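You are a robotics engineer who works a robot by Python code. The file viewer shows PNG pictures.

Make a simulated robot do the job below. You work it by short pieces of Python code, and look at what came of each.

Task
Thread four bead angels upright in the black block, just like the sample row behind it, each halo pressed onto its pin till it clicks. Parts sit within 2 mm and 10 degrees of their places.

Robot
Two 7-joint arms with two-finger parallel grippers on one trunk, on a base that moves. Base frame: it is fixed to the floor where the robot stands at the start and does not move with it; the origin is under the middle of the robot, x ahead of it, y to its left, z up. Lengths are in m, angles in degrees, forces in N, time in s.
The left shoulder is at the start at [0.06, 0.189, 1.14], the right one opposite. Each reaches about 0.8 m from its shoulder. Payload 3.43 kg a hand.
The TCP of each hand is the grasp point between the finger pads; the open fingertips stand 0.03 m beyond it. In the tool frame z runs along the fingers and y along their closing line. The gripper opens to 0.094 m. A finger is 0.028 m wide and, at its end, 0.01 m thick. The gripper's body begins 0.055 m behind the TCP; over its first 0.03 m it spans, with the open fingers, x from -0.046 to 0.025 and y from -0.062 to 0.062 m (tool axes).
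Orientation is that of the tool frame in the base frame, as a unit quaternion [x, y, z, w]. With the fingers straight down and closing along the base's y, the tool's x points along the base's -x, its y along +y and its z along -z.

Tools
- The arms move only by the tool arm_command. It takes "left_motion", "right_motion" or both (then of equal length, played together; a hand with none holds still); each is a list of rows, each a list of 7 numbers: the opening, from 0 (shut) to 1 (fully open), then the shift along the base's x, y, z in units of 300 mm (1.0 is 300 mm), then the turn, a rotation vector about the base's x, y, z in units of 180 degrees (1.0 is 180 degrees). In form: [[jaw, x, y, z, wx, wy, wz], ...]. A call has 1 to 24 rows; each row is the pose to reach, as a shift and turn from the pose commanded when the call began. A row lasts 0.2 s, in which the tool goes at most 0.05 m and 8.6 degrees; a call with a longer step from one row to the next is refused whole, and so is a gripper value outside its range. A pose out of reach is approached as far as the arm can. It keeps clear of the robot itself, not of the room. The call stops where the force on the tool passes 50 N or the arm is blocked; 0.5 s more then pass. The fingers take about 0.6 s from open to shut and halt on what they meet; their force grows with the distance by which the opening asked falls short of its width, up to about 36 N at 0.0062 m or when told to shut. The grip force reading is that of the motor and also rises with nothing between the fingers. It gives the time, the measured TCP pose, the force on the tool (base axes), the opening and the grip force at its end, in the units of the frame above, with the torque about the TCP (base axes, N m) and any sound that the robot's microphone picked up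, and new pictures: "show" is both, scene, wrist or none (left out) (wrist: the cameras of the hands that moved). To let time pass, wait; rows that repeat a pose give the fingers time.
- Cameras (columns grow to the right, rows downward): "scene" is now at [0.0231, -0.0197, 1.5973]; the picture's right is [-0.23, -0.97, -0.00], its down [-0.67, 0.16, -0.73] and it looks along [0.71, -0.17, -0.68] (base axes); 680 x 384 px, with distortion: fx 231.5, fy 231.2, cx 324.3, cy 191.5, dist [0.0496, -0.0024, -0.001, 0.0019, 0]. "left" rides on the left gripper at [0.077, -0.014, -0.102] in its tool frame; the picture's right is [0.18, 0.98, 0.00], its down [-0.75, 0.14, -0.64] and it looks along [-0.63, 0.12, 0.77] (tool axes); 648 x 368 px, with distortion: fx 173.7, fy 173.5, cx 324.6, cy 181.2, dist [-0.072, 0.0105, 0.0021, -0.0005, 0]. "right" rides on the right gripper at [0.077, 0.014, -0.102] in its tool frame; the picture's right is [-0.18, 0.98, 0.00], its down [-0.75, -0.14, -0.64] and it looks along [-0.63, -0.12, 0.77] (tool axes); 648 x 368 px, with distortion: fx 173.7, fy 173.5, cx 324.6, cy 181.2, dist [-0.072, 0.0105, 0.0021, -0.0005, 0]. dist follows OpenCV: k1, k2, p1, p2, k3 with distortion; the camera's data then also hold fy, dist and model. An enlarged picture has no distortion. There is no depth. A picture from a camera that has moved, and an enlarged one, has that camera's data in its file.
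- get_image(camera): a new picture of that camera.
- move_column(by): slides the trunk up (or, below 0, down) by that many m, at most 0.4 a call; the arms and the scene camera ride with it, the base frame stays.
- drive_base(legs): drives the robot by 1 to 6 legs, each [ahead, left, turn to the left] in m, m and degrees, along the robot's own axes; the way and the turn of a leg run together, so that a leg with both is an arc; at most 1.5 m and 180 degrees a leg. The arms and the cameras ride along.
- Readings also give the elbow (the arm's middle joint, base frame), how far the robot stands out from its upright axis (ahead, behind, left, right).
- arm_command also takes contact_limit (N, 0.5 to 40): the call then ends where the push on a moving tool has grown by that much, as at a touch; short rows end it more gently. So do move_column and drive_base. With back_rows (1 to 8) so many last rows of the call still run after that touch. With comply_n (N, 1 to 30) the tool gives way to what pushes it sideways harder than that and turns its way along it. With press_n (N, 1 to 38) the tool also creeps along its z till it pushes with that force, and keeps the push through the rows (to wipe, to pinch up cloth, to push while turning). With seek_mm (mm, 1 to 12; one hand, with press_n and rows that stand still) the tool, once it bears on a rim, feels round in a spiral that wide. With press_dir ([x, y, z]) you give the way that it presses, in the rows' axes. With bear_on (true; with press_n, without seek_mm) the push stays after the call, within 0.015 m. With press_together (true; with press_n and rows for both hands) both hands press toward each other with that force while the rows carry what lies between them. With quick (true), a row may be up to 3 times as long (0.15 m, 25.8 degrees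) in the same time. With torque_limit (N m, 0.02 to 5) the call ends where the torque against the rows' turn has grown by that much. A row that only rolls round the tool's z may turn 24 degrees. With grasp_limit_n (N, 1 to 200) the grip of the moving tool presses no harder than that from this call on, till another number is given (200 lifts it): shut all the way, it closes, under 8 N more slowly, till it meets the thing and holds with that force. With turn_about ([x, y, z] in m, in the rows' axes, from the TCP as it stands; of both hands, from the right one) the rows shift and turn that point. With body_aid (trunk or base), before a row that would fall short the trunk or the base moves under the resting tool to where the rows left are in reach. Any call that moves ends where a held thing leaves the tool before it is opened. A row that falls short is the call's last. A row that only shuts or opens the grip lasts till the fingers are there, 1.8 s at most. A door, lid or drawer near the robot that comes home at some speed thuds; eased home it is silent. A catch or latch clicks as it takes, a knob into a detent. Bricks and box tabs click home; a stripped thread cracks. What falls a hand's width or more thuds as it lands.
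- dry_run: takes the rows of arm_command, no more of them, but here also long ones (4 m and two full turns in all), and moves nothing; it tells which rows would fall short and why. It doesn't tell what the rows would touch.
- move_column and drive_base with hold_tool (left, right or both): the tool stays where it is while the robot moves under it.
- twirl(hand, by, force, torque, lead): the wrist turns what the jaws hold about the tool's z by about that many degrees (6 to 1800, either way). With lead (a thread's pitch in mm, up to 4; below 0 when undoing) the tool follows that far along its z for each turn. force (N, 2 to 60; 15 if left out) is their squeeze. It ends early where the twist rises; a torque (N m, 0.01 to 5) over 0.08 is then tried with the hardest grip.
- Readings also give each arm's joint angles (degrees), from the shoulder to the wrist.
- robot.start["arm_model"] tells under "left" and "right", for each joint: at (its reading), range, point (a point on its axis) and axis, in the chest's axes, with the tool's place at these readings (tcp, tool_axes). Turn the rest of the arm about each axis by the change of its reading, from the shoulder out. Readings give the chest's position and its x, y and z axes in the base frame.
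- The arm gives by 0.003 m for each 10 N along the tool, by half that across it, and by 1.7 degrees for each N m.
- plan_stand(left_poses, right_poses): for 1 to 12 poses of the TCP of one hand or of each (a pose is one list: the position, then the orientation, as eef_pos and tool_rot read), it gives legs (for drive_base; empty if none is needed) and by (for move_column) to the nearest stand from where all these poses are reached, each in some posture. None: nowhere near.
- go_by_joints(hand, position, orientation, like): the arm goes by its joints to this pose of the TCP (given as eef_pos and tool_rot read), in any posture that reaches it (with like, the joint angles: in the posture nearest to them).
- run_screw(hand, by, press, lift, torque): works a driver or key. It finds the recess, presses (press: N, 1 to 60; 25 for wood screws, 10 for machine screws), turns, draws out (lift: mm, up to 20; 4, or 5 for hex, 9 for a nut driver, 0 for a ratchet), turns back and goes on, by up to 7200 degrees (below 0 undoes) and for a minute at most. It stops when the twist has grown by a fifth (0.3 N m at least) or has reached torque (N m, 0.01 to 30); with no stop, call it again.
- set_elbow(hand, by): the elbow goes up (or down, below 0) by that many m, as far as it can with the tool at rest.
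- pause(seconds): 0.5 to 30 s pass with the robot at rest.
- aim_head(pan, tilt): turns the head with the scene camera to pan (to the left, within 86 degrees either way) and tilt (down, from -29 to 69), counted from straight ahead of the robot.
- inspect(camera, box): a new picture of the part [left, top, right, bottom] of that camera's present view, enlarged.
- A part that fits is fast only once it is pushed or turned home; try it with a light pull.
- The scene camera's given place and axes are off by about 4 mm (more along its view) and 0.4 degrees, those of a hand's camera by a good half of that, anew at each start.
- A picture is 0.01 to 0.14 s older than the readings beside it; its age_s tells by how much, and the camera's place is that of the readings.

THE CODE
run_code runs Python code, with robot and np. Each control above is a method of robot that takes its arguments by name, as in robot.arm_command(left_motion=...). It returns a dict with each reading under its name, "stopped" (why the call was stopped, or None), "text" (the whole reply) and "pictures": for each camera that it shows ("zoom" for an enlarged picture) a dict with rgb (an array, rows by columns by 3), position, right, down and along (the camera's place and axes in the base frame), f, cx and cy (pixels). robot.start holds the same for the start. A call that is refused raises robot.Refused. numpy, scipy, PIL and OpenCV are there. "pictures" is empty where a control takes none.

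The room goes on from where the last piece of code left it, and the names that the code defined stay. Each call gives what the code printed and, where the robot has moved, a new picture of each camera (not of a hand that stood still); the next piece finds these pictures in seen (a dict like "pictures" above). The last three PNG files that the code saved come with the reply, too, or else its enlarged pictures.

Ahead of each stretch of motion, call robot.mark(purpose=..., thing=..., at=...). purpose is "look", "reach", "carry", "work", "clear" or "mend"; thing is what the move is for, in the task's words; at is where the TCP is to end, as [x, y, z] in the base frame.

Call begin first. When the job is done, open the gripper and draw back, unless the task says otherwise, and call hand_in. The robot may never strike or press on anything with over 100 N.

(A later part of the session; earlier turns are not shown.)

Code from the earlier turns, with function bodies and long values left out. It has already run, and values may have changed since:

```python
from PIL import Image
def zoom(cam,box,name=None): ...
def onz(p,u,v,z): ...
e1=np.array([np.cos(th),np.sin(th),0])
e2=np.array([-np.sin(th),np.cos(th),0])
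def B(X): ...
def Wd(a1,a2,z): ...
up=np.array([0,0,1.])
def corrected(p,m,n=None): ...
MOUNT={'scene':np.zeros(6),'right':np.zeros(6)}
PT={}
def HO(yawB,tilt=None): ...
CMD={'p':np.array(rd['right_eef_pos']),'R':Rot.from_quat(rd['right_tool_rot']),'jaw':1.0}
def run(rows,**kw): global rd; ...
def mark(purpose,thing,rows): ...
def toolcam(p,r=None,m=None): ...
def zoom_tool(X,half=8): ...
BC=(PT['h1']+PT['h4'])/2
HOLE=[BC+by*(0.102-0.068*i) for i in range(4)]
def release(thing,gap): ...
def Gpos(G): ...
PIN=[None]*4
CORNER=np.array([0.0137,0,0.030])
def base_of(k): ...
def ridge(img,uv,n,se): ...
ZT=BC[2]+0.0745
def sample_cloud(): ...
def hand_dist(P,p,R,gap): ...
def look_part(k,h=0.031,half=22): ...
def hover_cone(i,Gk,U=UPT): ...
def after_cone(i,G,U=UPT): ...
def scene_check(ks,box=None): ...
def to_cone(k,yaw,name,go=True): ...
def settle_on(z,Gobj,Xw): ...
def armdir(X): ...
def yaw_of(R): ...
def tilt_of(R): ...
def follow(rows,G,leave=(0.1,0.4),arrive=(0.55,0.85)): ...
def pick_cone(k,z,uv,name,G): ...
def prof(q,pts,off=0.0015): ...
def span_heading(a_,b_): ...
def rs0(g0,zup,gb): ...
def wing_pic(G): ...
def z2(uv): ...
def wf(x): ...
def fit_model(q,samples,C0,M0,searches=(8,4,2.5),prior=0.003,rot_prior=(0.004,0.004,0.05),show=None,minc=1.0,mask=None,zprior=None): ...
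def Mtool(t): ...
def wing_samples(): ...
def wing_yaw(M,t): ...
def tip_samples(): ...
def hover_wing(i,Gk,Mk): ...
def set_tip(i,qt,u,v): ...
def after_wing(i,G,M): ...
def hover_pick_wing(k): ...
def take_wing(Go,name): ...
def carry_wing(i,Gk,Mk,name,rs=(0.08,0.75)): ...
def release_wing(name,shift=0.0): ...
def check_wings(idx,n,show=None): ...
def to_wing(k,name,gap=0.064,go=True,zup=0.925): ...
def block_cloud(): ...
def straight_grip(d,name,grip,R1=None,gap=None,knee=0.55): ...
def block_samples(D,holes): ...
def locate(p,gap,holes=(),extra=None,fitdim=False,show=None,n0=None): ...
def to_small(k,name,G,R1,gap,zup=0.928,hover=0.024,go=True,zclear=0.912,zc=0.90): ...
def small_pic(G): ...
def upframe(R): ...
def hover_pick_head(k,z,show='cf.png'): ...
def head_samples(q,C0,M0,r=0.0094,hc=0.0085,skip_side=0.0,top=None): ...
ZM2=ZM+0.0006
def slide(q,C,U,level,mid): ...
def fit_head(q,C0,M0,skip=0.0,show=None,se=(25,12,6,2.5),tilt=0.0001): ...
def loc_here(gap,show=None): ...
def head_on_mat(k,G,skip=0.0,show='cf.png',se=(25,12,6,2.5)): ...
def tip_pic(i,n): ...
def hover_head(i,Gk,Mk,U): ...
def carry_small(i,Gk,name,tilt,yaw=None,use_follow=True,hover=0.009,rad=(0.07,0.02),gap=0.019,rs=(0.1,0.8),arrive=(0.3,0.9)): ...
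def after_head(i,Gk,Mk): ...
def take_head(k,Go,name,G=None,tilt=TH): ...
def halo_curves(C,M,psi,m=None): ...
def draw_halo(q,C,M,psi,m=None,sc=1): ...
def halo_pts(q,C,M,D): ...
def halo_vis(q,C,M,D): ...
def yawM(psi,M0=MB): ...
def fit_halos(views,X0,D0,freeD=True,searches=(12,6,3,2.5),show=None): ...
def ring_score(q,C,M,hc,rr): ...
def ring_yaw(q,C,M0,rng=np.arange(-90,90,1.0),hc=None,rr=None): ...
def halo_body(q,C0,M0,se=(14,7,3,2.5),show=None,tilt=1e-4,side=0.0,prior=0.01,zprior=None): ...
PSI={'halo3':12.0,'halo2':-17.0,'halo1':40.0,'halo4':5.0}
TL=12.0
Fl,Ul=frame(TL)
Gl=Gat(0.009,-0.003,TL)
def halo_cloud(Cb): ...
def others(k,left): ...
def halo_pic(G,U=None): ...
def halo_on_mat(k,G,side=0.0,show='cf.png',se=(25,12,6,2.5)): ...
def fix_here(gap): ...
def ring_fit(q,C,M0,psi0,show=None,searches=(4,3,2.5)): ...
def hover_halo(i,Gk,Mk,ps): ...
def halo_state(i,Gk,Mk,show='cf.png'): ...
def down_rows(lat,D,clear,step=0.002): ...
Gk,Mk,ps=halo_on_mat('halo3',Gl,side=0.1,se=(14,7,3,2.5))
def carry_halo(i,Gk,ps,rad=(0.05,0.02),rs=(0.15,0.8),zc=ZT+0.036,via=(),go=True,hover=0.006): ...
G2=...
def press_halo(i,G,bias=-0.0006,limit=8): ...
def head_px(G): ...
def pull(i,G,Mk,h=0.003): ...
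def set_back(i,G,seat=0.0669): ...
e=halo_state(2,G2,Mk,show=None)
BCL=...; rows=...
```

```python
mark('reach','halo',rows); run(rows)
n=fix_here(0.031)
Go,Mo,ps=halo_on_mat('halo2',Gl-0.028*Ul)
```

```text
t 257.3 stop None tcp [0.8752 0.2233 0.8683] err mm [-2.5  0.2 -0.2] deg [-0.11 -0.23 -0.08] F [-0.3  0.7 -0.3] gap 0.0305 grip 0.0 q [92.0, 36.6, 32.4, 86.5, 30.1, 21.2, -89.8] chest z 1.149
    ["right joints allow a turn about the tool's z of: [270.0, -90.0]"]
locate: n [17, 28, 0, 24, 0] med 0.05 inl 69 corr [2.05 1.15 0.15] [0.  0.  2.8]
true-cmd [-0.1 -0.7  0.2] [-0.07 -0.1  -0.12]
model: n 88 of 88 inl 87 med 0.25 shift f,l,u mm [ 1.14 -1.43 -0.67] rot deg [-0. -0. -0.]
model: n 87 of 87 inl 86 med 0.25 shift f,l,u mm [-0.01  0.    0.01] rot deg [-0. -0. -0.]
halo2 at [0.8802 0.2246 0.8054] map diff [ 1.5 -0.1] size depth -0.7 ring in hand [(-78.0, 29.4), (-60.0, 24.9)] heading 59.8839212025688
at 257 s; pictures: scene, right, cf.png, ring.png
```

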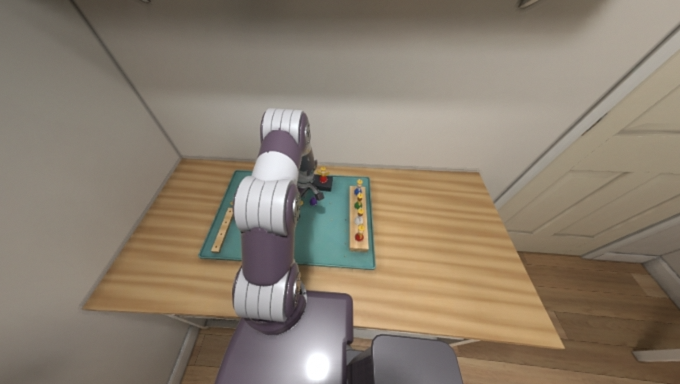

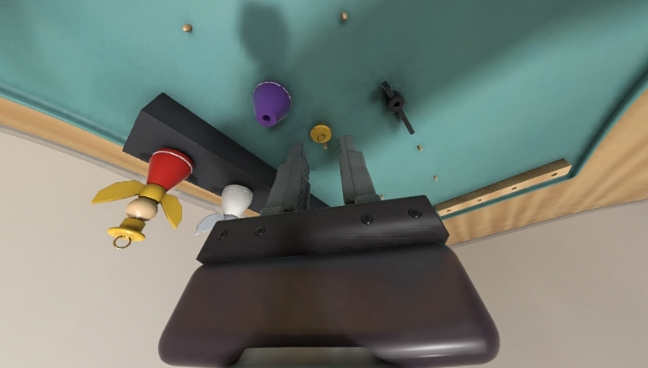

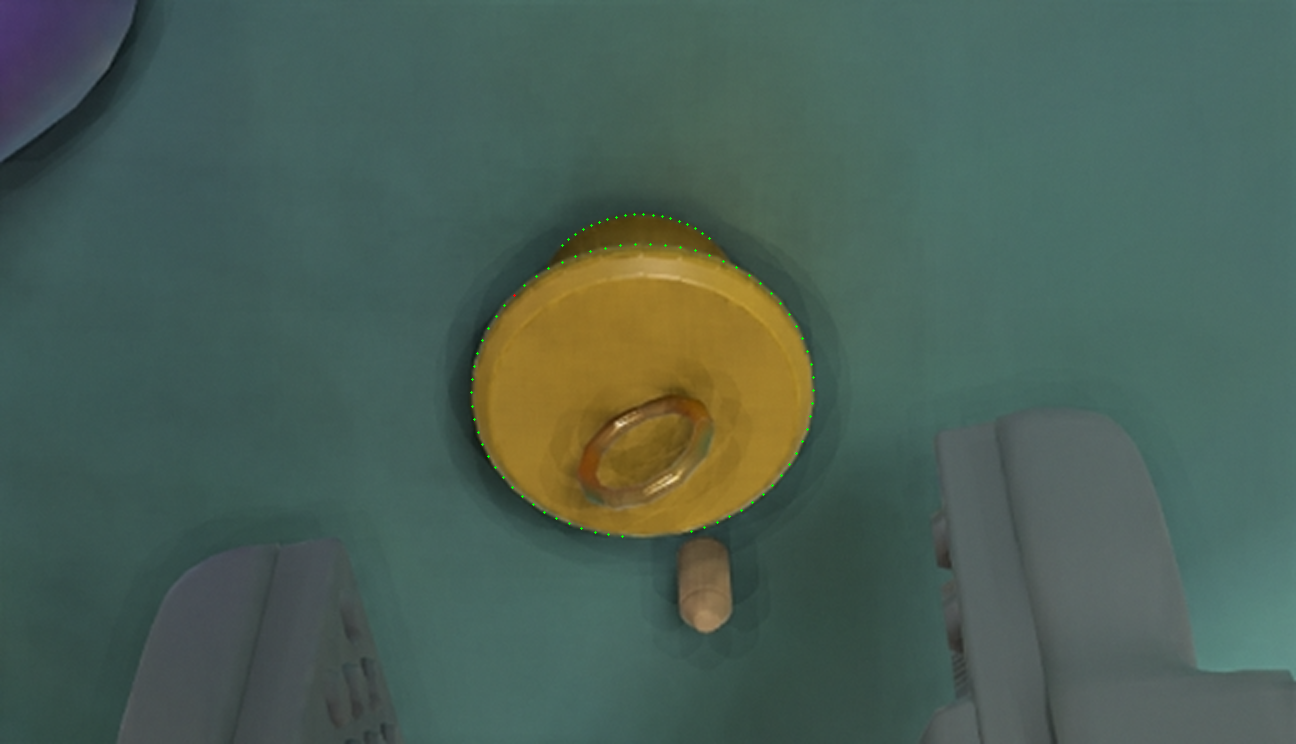

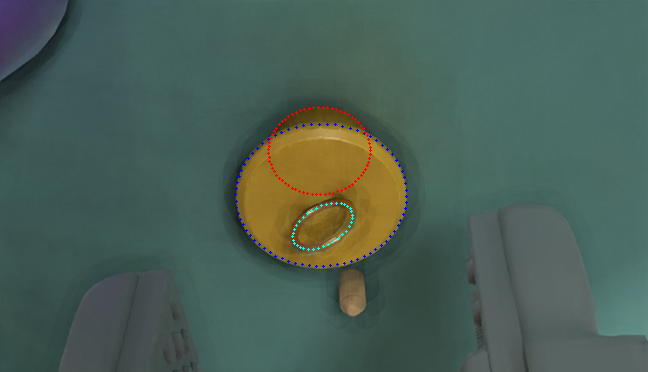

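```python
def take_halo(k,Go):
    straight_grip(CMD['R'].apply(Go-Gl),'halo',30)
    n=fix_here(0.02)
    Gk,Mk,ps=halo_on_mat(k,Gl,side=0.1,se=(14,7,3,2.5));print('fwd',(Gk-CORNER)@Fl,'dz',(Gk-CORNER)@Ul,'y',Gk[1])
    z=halo_pic(Gk);q=toolcam(z);C,M=halo_body(q,Gk,Mk,(4,2.5),side=0.1);ps=ring_fit(q,C,Mk,(PSI[k]-yaw_of(CMD['R']))%180,show='ring.png')
    return Gk,Mk,ps
Gk,Mk,ps=take_halo('halo2',Go)
carry_halo(1,Gk,ps,rad=(0.06,0.02),go=False)
```

```text
offset [  1.5022   0.5899 -28.1311]
t 259.2 stop None tcp [0.877  0.2229 0.841 ] err mm [-2.2 -0.1  0.4] deg [-0.2   0.04  0.  ] F [ 0.4 -0.7  1. ] gap 0.0196 grip 27.4 q [91.9, 40.6, 34.0, 82.8, 32.5, 19.6, -92.3] chest z 1.149
    ["right joints allow a turn about the tool's z of: [270.0, -90.0]"]
locate: n [14, 27, 0, 24, 0] med 0.04 inl 65 corr [ 1.33 -0.34 -0.36] [ 0.2  1.9 -0.4]
true-cmd [-0.  -0.  -0.1] [-0.1   0.16 -0.02]
model: n 71 of 75 inl 62 med 0.21 shift f,l,u mm [ 0.62  0.04 -0.23] rot deg [ 0.  0. -0.]
model: n 71 of 75 inl 62 med 0.21 shift f,l,u mm [-0.  0.  0.] rot deg [ 0.  0. -0.]
halo2 at [0.8803 0.225  0.8054] map diff [0.1 0.4] size depth -0.2 ring in hand [(-75.0, 46.9), (89.0, 35.2)] heading 59.865217889667846
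fwd 0.00953389539732997 dz -0.002920557951704661 y 2.4602584102479182e-05
model: n 71 of 75 inl 61 med 0.19 shift f,l,u mm [ 0.2  -0.03 -0.22] rot deg [ 0. -0. -0.]
ring 104.6 +- 0.6 n 53 inl 52 [ 0.02  0.01  0.01 -0.02  0.07]
18 every row is in reach
clear [45.0, 47.3, 56.2, 68.2, 72.5, 74.0, 73.0, 71.3, 68.8, 65.3, 60.6, 54.1, 47.6, 43.7, 40.5, 28.7, 19.0, 14.6]
halo clear [84.5, 82.3, 83.1, 88.9, 96.6, 103.6, 100.2, 96.1, 90.8, 84.4, 77.3, 70.0, 63.3, 48.7, 36.3, 22.6, 11.6, 6.0]
at 259 s; pictures: scene, right, cf.png, ring.png
```

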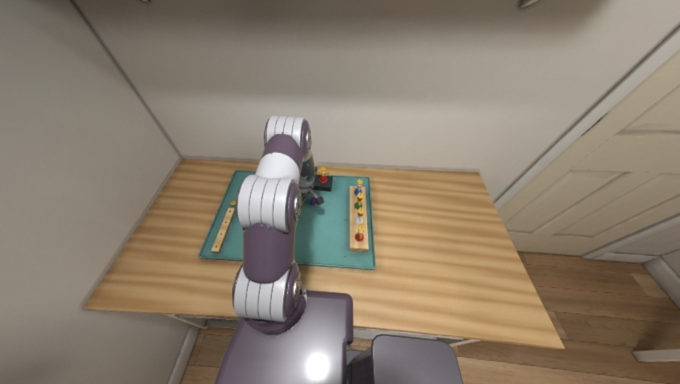

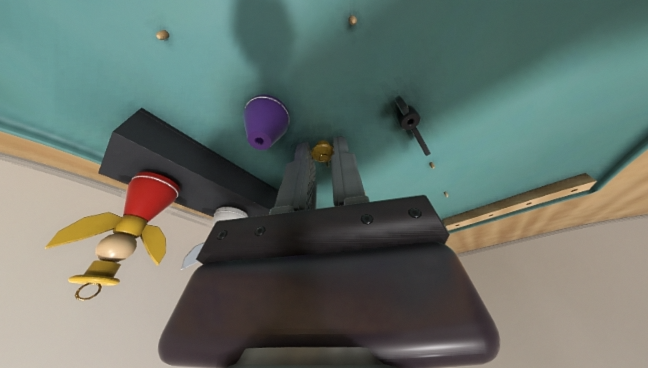

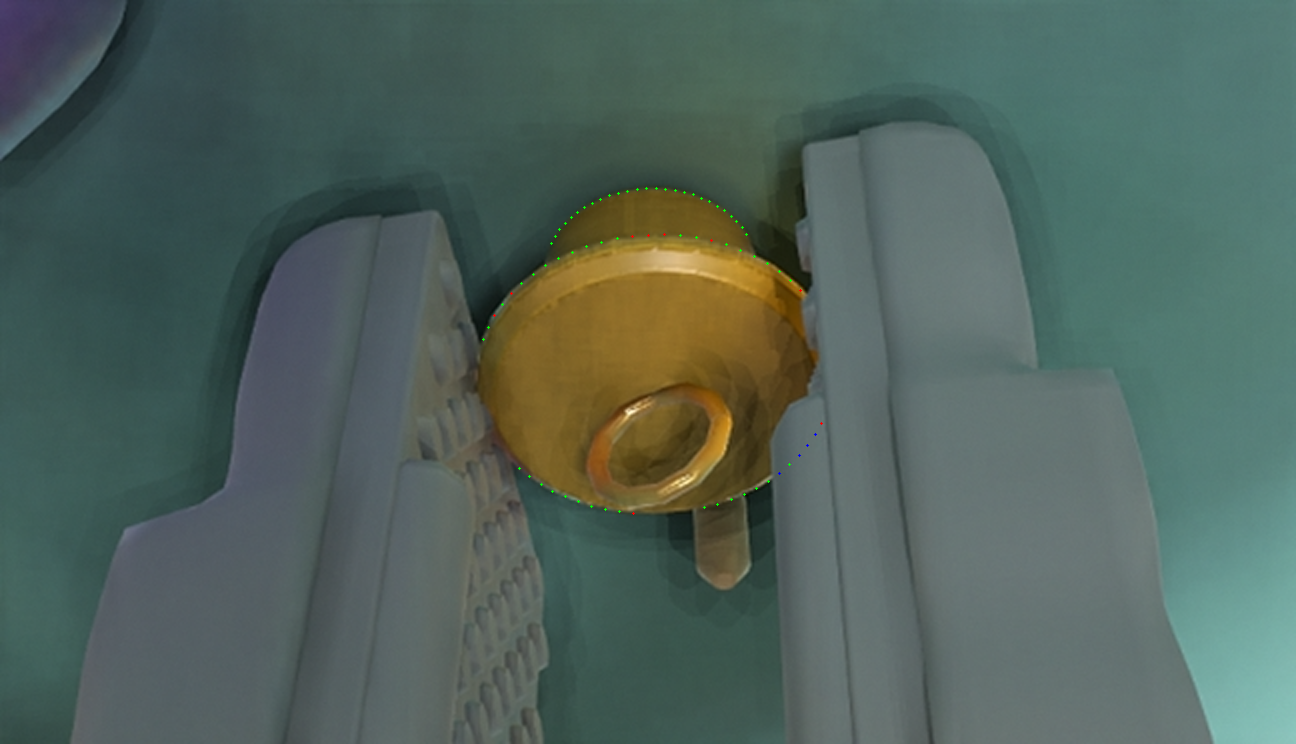

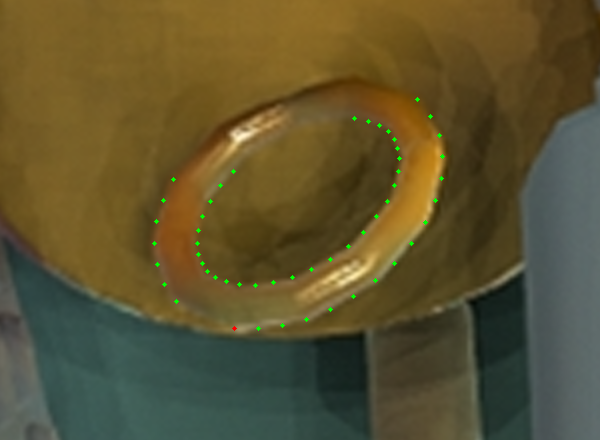

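```python
if carry_halo(1,Gk,ps,rad=(0.075,0.02),rs=(0.13,0.85)):
    G2,M2,n,qt=hover_halo(1,Gk,Mk,ps)
```

```text
17 every row is in reach
clear [45.0, 47.4, 56.4, 69.2, 71.8, 72.3, 69.4, 66.7, 63.5, 59.3, 53.2, 47.0, 43.7, 40.8, 29.0, 19.1, 14.6]
halo clear [84.4, 82.2, 83.2, 89.5, 97.2, 100.7, 95.9, 90.5, 84.2, 77.1, 69.9, 63.3, 49.5, 36.8, 23.0, 11.7, 6.0]
t 263.1 stop None tcp [0.9926 0.2769 0.9495] err mm [-3.5  0.9 -0.2] deg [-0.2  -0.05  0.06] F [ 0.2 -0.6  0.4] gap 0.0196 grip 27.9 q [79.7, 50.1, 10.9, 68.9, -9.3, 39.9, 35.5] chest z 1.149
    ["right joints allow a turn about the tool's z of: [130.0, -200.0]"]
locate: n [17, 52, 22, 13, 0] med 0.03 inl 102 corr [0.8  1.84 0.13] [ 0.3 -0.3  0.7]
true-cmd [-0.3  1.7 -0.4] [-0.21 -0.02  0.13]
model: n 69 of 75 inl 66 med 0.16 shift f,l,u mm [ 0.67 -0.11 -0.89] rot deg [ 0.11  0.07 -0.  ]
ring 104.3 +- 0.6 n 53 inl 49 [-0.04  0.03 -0.02 -0.02  0.05]
moved in grip [ 0.12  0.02 -0.03] axis [-0.2  0.1] ring to row -0.2
halo-hole [-0.3552  1.5851 80.0891]
at 263 s; pictures: scene, right, cf.png, tip.png
```

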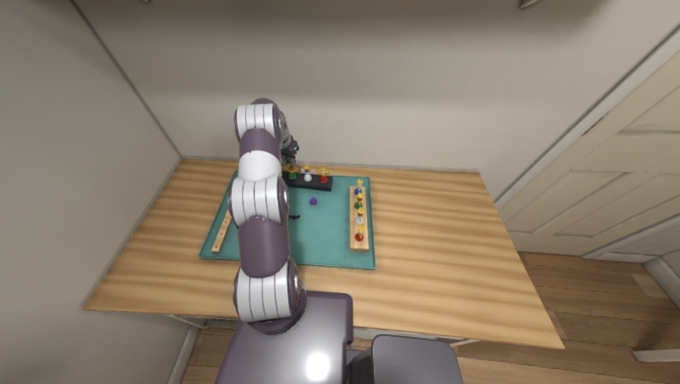

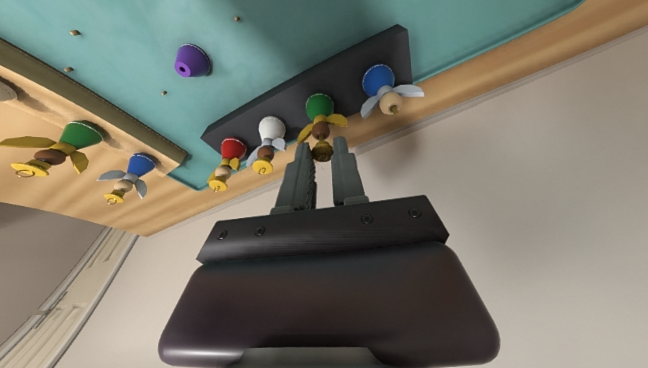

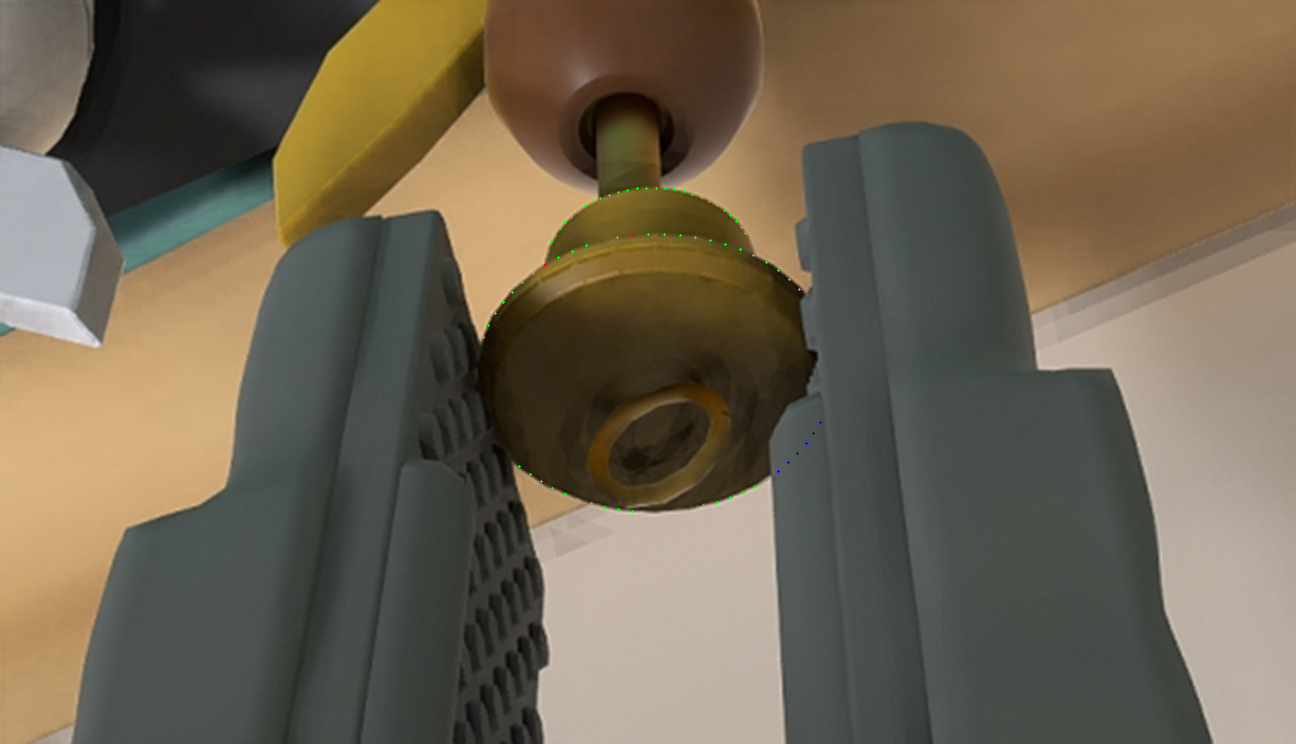

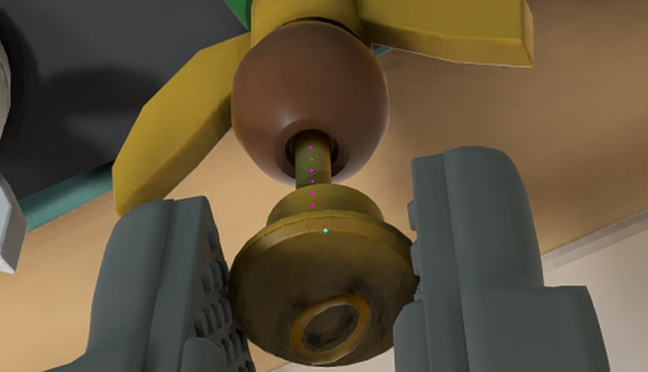

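```python
def press_halo(i,G,bias=-0.0003,limit=8,k2=0.6):
    d=B(PIN[i]-Gpos(G));lat=(d[0]+bias)*e1+k2*d[1]*e2;print('pin-hole',B(PIN[i]-HOLE[i])[:2]*1000,'shift',B(lat)*1000)
    rows=down_rows(lat,Gpos(G)[2]-BC[2]-0.063,Gpos(G)[2]-ZT)
    mark('work','halo',rows);run(rows,contact_limit=limit)
press_halo(1,G2)
halo_state(1,G2,Mk)
```

```text
pin-hole [0.1212 0.3357] shift [ 0.1764 -0.7496  0.    ]
t 265.6 stop stopped in row 10 (right hand): the force on the tool changed by as much as was asked; the commanded pose now lies on the row's line, as far along as the tool got tcp [0.9949 0.2762 0.9377] err mm [0. 0. 0.] deg [-0.    0.2  -0.07] F [-0.5 -1.5  1.4] gap 0.0196 grip 27.7 q [79.8, 51.7, 11.2, 67.9, -9.6, 39.0, 35.8] chest z 1.1489
    ["right joints allow a turn about the tool's z of: [130.0, -200.0]", 'heard: snap', "stopped in row 10 (right hand): the force on the tool changed by as much as was asked; the commanded pose now lies on the row's line, as far along as the tool got"]
locate: n [17, 55, 22, 13, 0] med 0.05 inl 105 corr [ 0.44 -0.07 -0.36] [-0.1 -0.1  0.8]
true-cmd [ 2.8  0.6 -1.2] [-0.06  0.16  0.02]
model: n 69 of 75 inl 69 med 0.18 shift f,l,u mm [ 0.48 -0.1  -0.74] rot deg [0.08 1.25 0.  ]
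in grip (size based) [ 0.48 -0.1  -0.74] axis [ 1.1 -0.2]
halo-hole [ 1.419   0.7187 67.3014]
at 266 s; pictures: scene, right, cf.png
```

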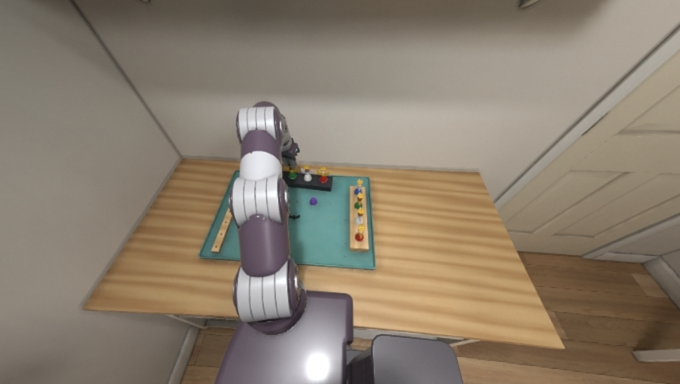

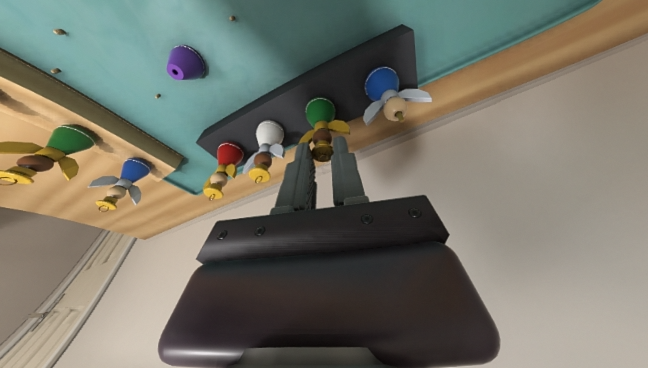

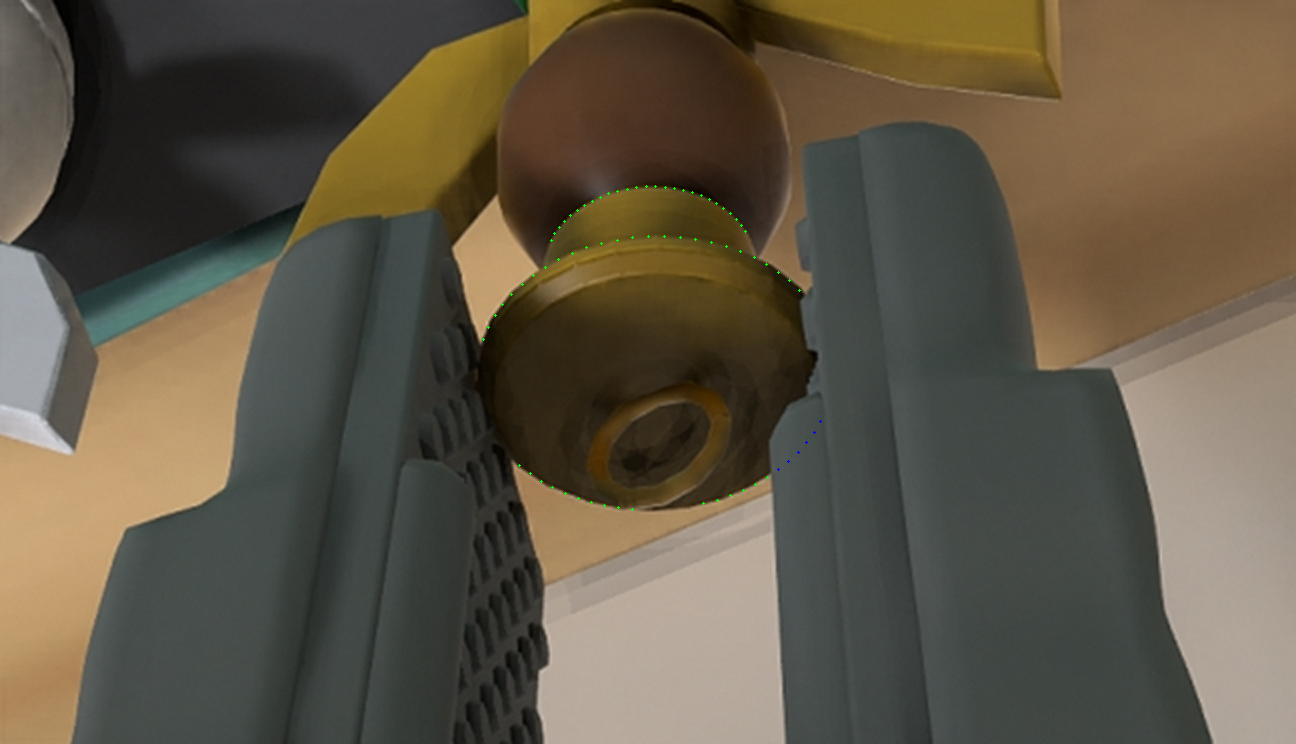

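```python
e=pull(1,G2,Mk)
```

```text
t 266.5 stop None tcp [0.9942 0.2758 0.9389] err mm [-2.5 -0.5 -0.6] deg [ 0.07 -0.19 -0.08] F [-0.1  0.9 -1.5] gap 0.0196 grip 27.6 q [79.8, 51.0, 11.4, 68.5, -9.5, 38.7, 35.7] chest z 1.149
    ["right joints allow a turn about the tool's z of: [130.0, -200.0]"]
locate: n [17, 59, 22, 13, 0] med 0.06 inl 111 corr [ 0.1   0.66 -0.67] [ 0.6 -0.3  1.6]
true-cmd [-0.6 -0.2 -1.1] [ 0.09 -0.13 -0.01]
model: n 69 of 75 inl 69 med 0.19 shift f,l,u mm [ 0.48 -0.1  -0.75] rot deg [0.06 1.25 0.  ]
in grip (size based) [ 0.48 -0.1  -0.75] axis [ 1.  -0.3]
halo-hole [-0.0635  0.0613 69.2171]
at 266 s; pictures: scene, pull.png
```

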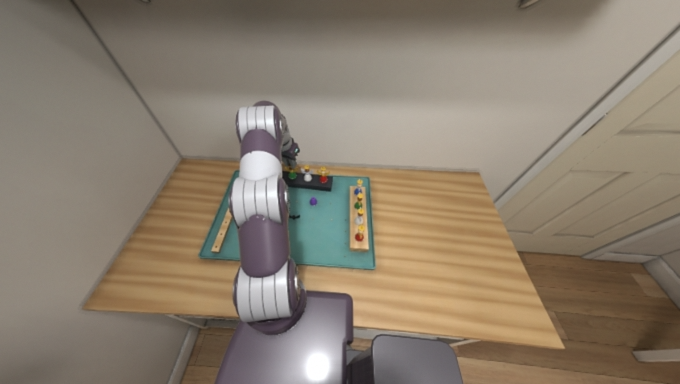

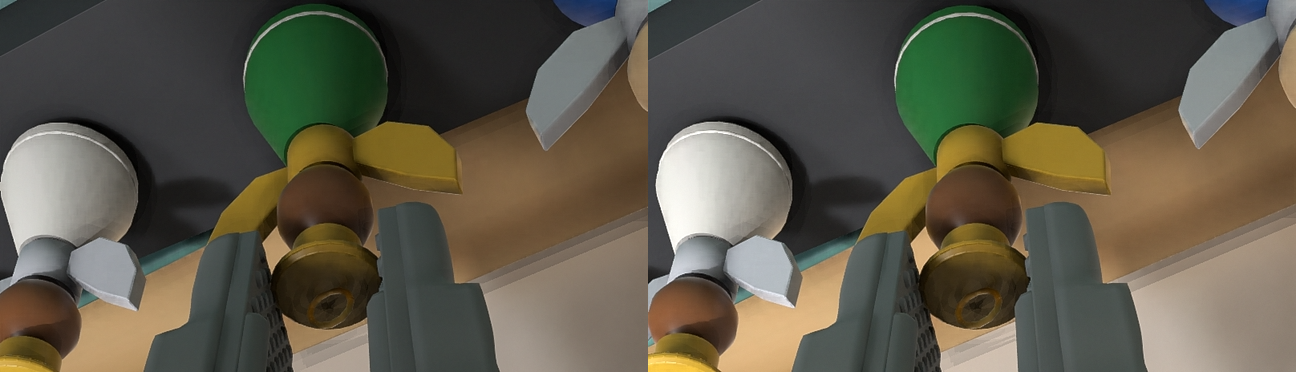

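```python
set_back(1,G2,0.0673)
e=halo_state(1,G2,Mk,show=None)
if e[2]<68.0:
    release('halo',0.031)
    BCL=np.r_[BCL,halo_cloud(np.r_[HOLE[1][:2],BC[2]+0.0669])]
    rows=to_small('halo1','halo',Gl,HO(-10,TL),0.031,zup=0.945,zclear=0.922,zc=0.905,hover=0.028,go=False)
    print([ (round(yaw_of(R_)), np.round(B(p_+R_.apply(Gl)),3).tolist()) for j,p_,R_ in rows])
    zs=zoom('scene',[195,165,275,260]);Image.fromarray(zs['rgb']).save('s.png')
```

```text
t 267.0 stop None tcp [0.9948 0.275  0.9372] err mm [-1.3 -1.1  1.5] deg [-0.03  0.06 -0.08] F [ 0.4 -0.8 -0.2] gap 0.0196 grip 27.6 q [79.9, 51.3, 11.5, 68.4, -9.5, 38.6, 35.6] chest z 1.149
    ["right joints allow a turn about the tool's z of: [130.0, -200.0]"]
locate: n [17, 56, 22, 13, 0] med 0.05 inl 106 corr [1.93 1.42 0.15] [ 0.4 -0.3  0.6]
true-cmd [-0.   0.1  1.1] [-0.03 -0.03  0.01]
model: n 69 of 75 inl 69 med 0.17 shift f,l,u mm [ 0.52 -0.11 -0.77] rot deg [0.03 1.09 0.  ]
in grip (size based) [ 0.52 -0.11 -0.77] axis [ 0.8 -0.1]
halo-hole [-0.0761  0.1757 67.6098]
t 267.7 stop None tcp [0.9949 0.275  0.9368] err mm [-1.2 -1.2  0. ] deg [-0.    0.2  -0.09] F [-0.2 -0.6  0.3] gap 0.0309 grip 0.0 q [79.9, 51.5, 11.4, 68.2, -9.5, 38.7, 35.6] chest z 1.149
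    ["right joints allow a turn about the tool's z of: [130.0, -200.0]"]
15 every row is in reach
clear [5.8, 14.3, 26.2, 28.7, 38.2, 52.5, 69.2, 89.5, 113.0, 133.5, 141.9, 140.9, 137.6, 135.7, 135.2, 131.8]
[(-19, [0.998, 0.276, 0.91]), (-19, [0.998, 0.276, 0.924]), (-18, [0.993, 0.283, 0.94]), (-18, [0.98, 0.305, 0.94]), (-17, [0.964, 0.33, 0.935]), (-15, [0.947, 0.359, 0.93]), (-14, [0.929, 0.388, 0.925]), (-12, [0.911, 0.418, 0.92]), (-11, [0.893, 0.447, 0.915]), (-10, [0.876, 0.475, 0.908]), (-10, [0.864, 0.494, 0.891]), (-10, [0.86, 0.501, 0.87]), (-10, [0.859, 0.502, 0.852]), (-10, [0.859, 0.502, 0.84]), (-10, [0.859, 0.502, 0.833])]
at 268 s; pictures: scene, right, s.png
```

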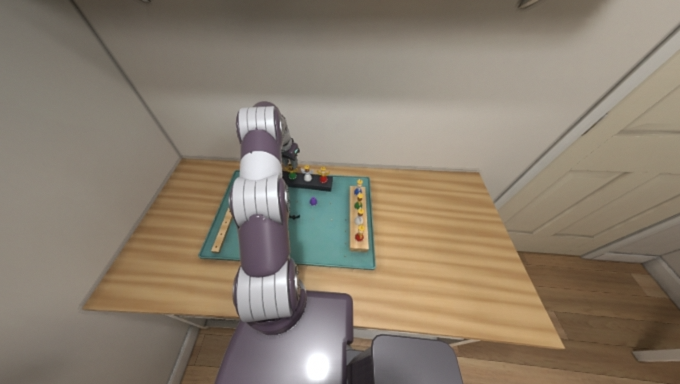

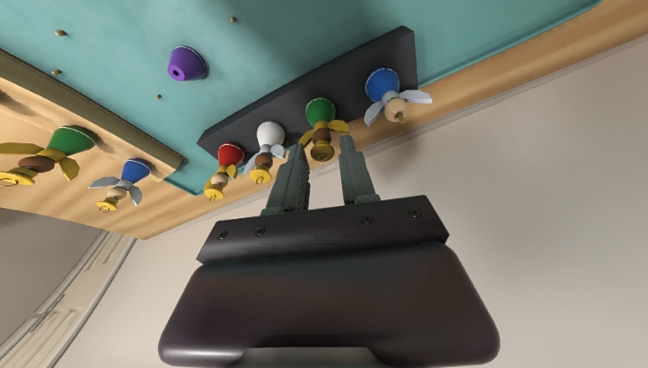

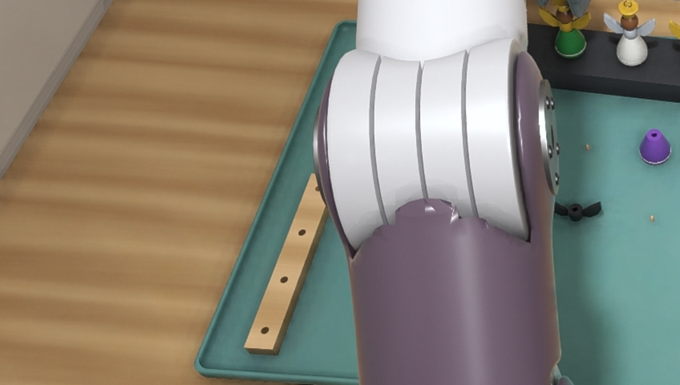

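```python
mark('reach','halo',rows); run(rows)
n=fix_here(0.031)
Go,Mo,ps=halo_on_mat('halo1',Gl-0.028*Ul)
```

```text
t 271.6 stop None tcp [0.856  0.5002 0.8694] err mm [-1.2 -2.2  0.9] deg [-0.33 -0.25 -0.22] F [-0.9 -0.2  0. ] gap 0.0309 grip 0.1 q [49.4, 51.3, 19.9, 72.6, -19.3, 29.9, 66.9] chest z 1.1488
    ["right joints allow a turn about the tool's z of: [100.0, -240.0]"]
locate: n [0, 10, 0, 8, 0] med 0.13 inl 18 corr [ 0.4   0.32 -1.05] [1.9 0.9 1.5]
true-cmd [ 0.3 -0.8 -0.7] [-0.01 -0.16 -0.11]
model: n 88 of 88 inl 88 med 0.28 shift f,l,u mm [-0.61  0.02  0.51] rot deg [-0. -0.  0.]
model: n 87 of 87 inl 87 med 0.28 shift f,l,u mm [ 0.01 -0.   -0.01] rot deg [-0. -0.  0.]
halo1 at [0.8588 0.5021 0.8054] map diff [-0.2  0. ] size depth 0.5 ring in hand [(61.0, 36.4), (86.0, 26.5)] heading -10.110443305674387
at 272 s; pictures: scene, right, cf.png, ring.png
```

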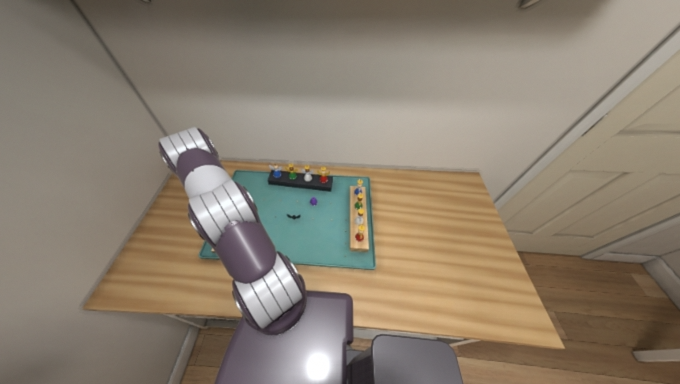

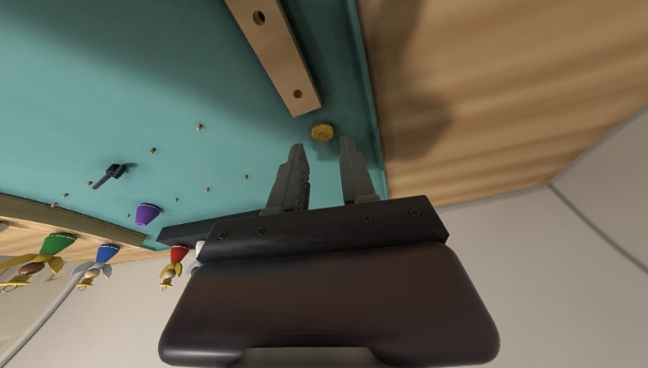

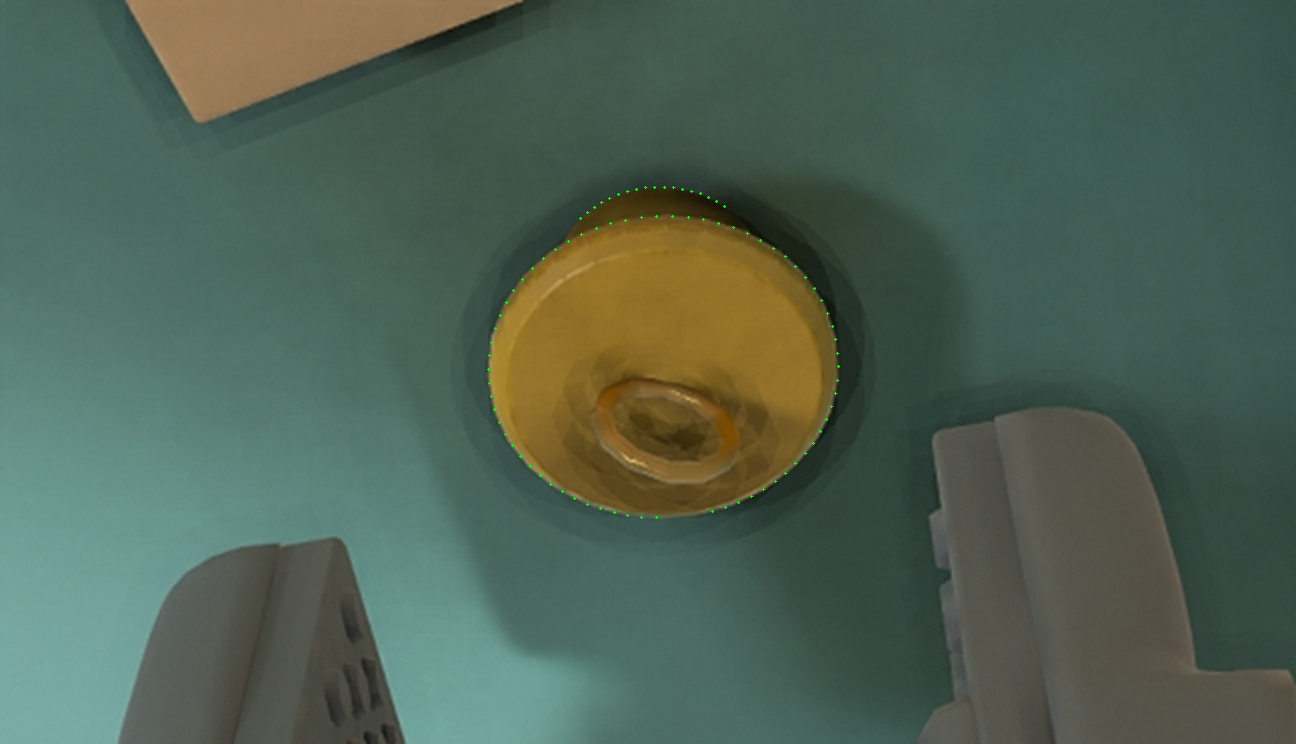

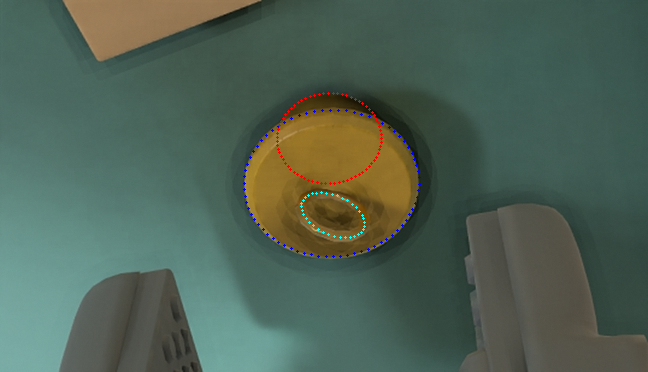

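```python
p=robot.get_image(camera='right')['pictures']['right'];q=corrected(p,MOUNT['right'],n)
a_,b_=onz(q,294.5,117,0.818),onz(q,323,107,0.818);r1,r2=onz(q,372,110,0.809),onz(q,381,170,0.809)
print(B(a_),B(b_),B(r1),B(r2))
pg=CMD['p']+CMD['R'].apply(Go-Gl)
c1=min(hand_dist(np.linspace(a_,b_,20),pg,CMD['R'],0.031).values());c2=min(hand_dist(np.linspace(r1,r2,40),pg,CMD['R'],0.031).values());print(c1,c2)
PSI['halo1']=56.0
if min(c1,c2)>4:
    Gk,Mk,ps=take_halo('halo1',Go)
    carry_halo(0,Gk,ps,rad=(0.085,0.02),rs=(0.13,0.85),go=False)
```

```text
[0.832  0.4866 0.818 ] [0.8326 0.5126 0.818 ] [0.856  0.5514 0.809 ] [0.9441 0.5497 0.809 ]
10.9 21.5
offset [ -0.6452   0.8344 -27.201 ]
t 273.4 stop None tcp [0.8546 0.5016 0.8412] err mm [-2.3 -0.9  0.6] deg [-0.13  0.17 -0.09] F [-0.4 -0.5  0.9] gap 0.0198 grip 27.6 q [49.4, 54.9, 20.6, 70.2, -20.0, 28.0, 68.0] chest z 1.1488
    ["right joints allow a turn about the tool's z of: [100.0, -240.0]"]
locate: n [0, 10, 0, 0, 0] med 0.26 inl 10 corr [-0.22  0.01 -1.02] [ 1.9  0.9 -0.4]
true-cmd [-1.2 -0.6  0.7] [ 0.13  0.28 -0.17]
model: n 69 of 75 inl 66 med 0.24 shift f,l,u mm [-0.86 -0.73  0.06] rot deg [ 0. -0.  0.]
model: n 69 of 75 inl 66 med 0.24 shift f,l,u mm [-0.  0.  0.] rot deg [ 0. -0. -0.]
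halo1 at [0.8578 0.5015 0.8054] map diff [-0.9 -0.6] size depth 0.1 ring in hand [(65.0, 53.6), (47.0, 37.1)] heading -10.282190087144283
fwd 0.009455668805387583 dz -0.003699312149991367 y -1.8362683543173233e-05
model: n 70 of 75 inl 67 med 0.2 shift f,l,u mm [-0.15  0.07  0.23] rot deg [ 0. -0.  0.]
ring 65.4 +- 0.5 n 57 inl 57 [ 0.01 -0.03  0.01 -0.03  0.05]
15 every row is in reach
clear [137.7, 138.8, 140.6, 145.9, 152.1, 149.8, 126.4, 99.5, 75.2, 56.9, 44.3, 40.2, 29.2, 19.6, 15.2]
halo clear [167.2, 166.1, 166.4, 169.7, 172.6, 168.1, 149.0, 119.4, 90.4, 66.3, 48.5, 36.2, 22.6, 11.6, 6.0]
at 273 s; pictures: scene, right, cf.png, ring.png
```

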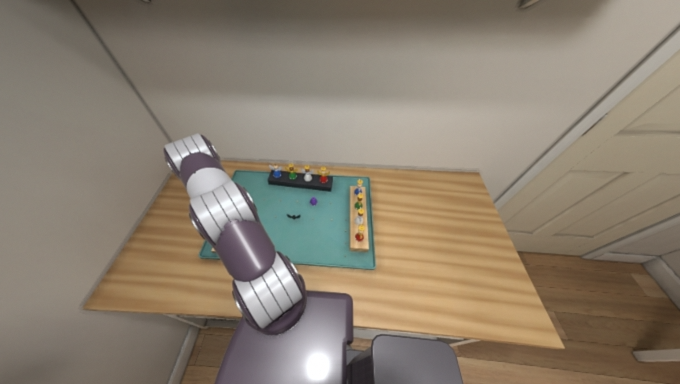

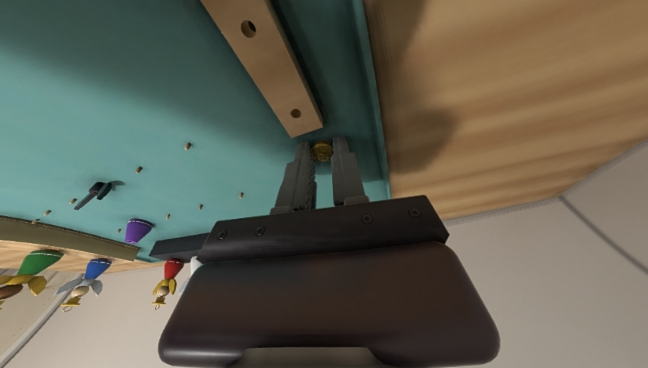

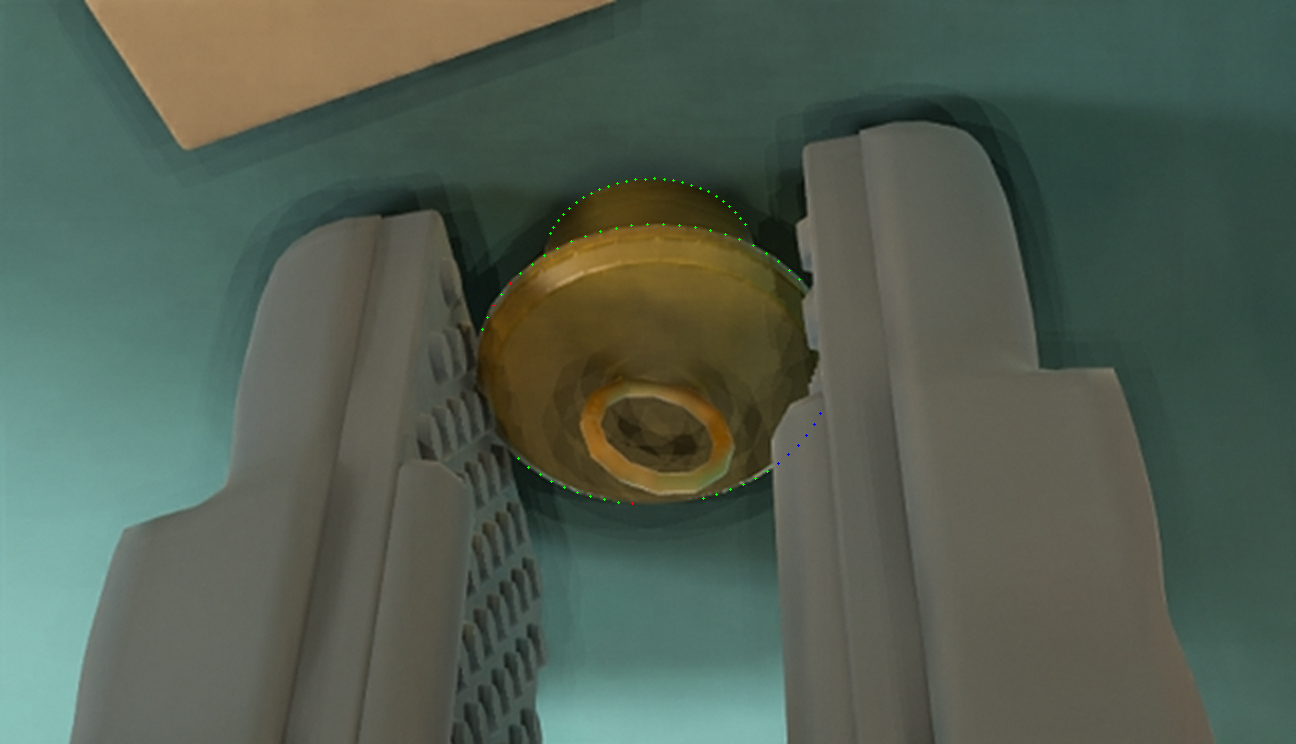

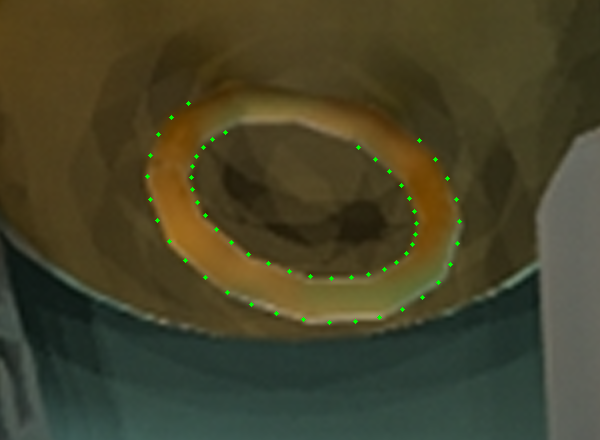

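```python
zs=zoom('scene',[260,155,380,255]);Image.fromarray(zs['rgb']).save('s.png')
if carry_halo(0,Gk,ps,rad=(0.08,0.02),rs=(0.13,0.85)):
    G2,M2,n,qt=hover_halo(0,Gk,Mk,ps)
```

```text
15 every row is in reach
clear [137.7, 138.8, 140.6, 146.3, 153.3, 151.5, 127.7, 100.2, 75.7, 57.2, 44.4, 40.3, 29.3, 19.7, 15.2]
halo clear [167.2, 166.1, 166.5, 170.0, 173.8, 169.9, 150.2, 120.2, 91.0, 66.7, 48.8, 36.3, 22.7, 11.6, 6.0]
t 276.8 stop None tcp [1.0012 0.3422 0.9504] err mm [-0.  -0.1 -0.1] deg [ 0.1  -0.15  0.12] F [0.4 0.6 0. ] gap 0.0198 grip 27.8 q [75.9, 52.6, 10.5, 63.4, 2.1, 41.3, -8.0] chest z 1.1499
    ["right joints allow a turn about the tool's z of: [180.0, -160.0]"]
locate: n [17, 59, 3, 10, 0] med 0.05 inl 88 corr [-0.51  1.31 -0.4 ] [0.4 0.  1.5]
true-cmd [ 1.  -0.   0.7] [ 0.08 -0.01  0.18]
model: n 70 of 75 inl 66 med 0.21 shift f,l,u mm [ 0.35 -0.01 -0.45] rot deg [0.06 0.62 0.  ]
ring 65.8 +- 0.7 n 52 inl 37 [ 0.11  0.05  0.07 -0.06 -0.04]
moved in grip [ 0.05  0.05 -0.01] axis [0.4 0.1] ring to row 0.5
halo-hole [ 0.8955  0.0454 81.2237]
at 277 s; pictures: scene, right, s.png, cf.png, tip.png
```

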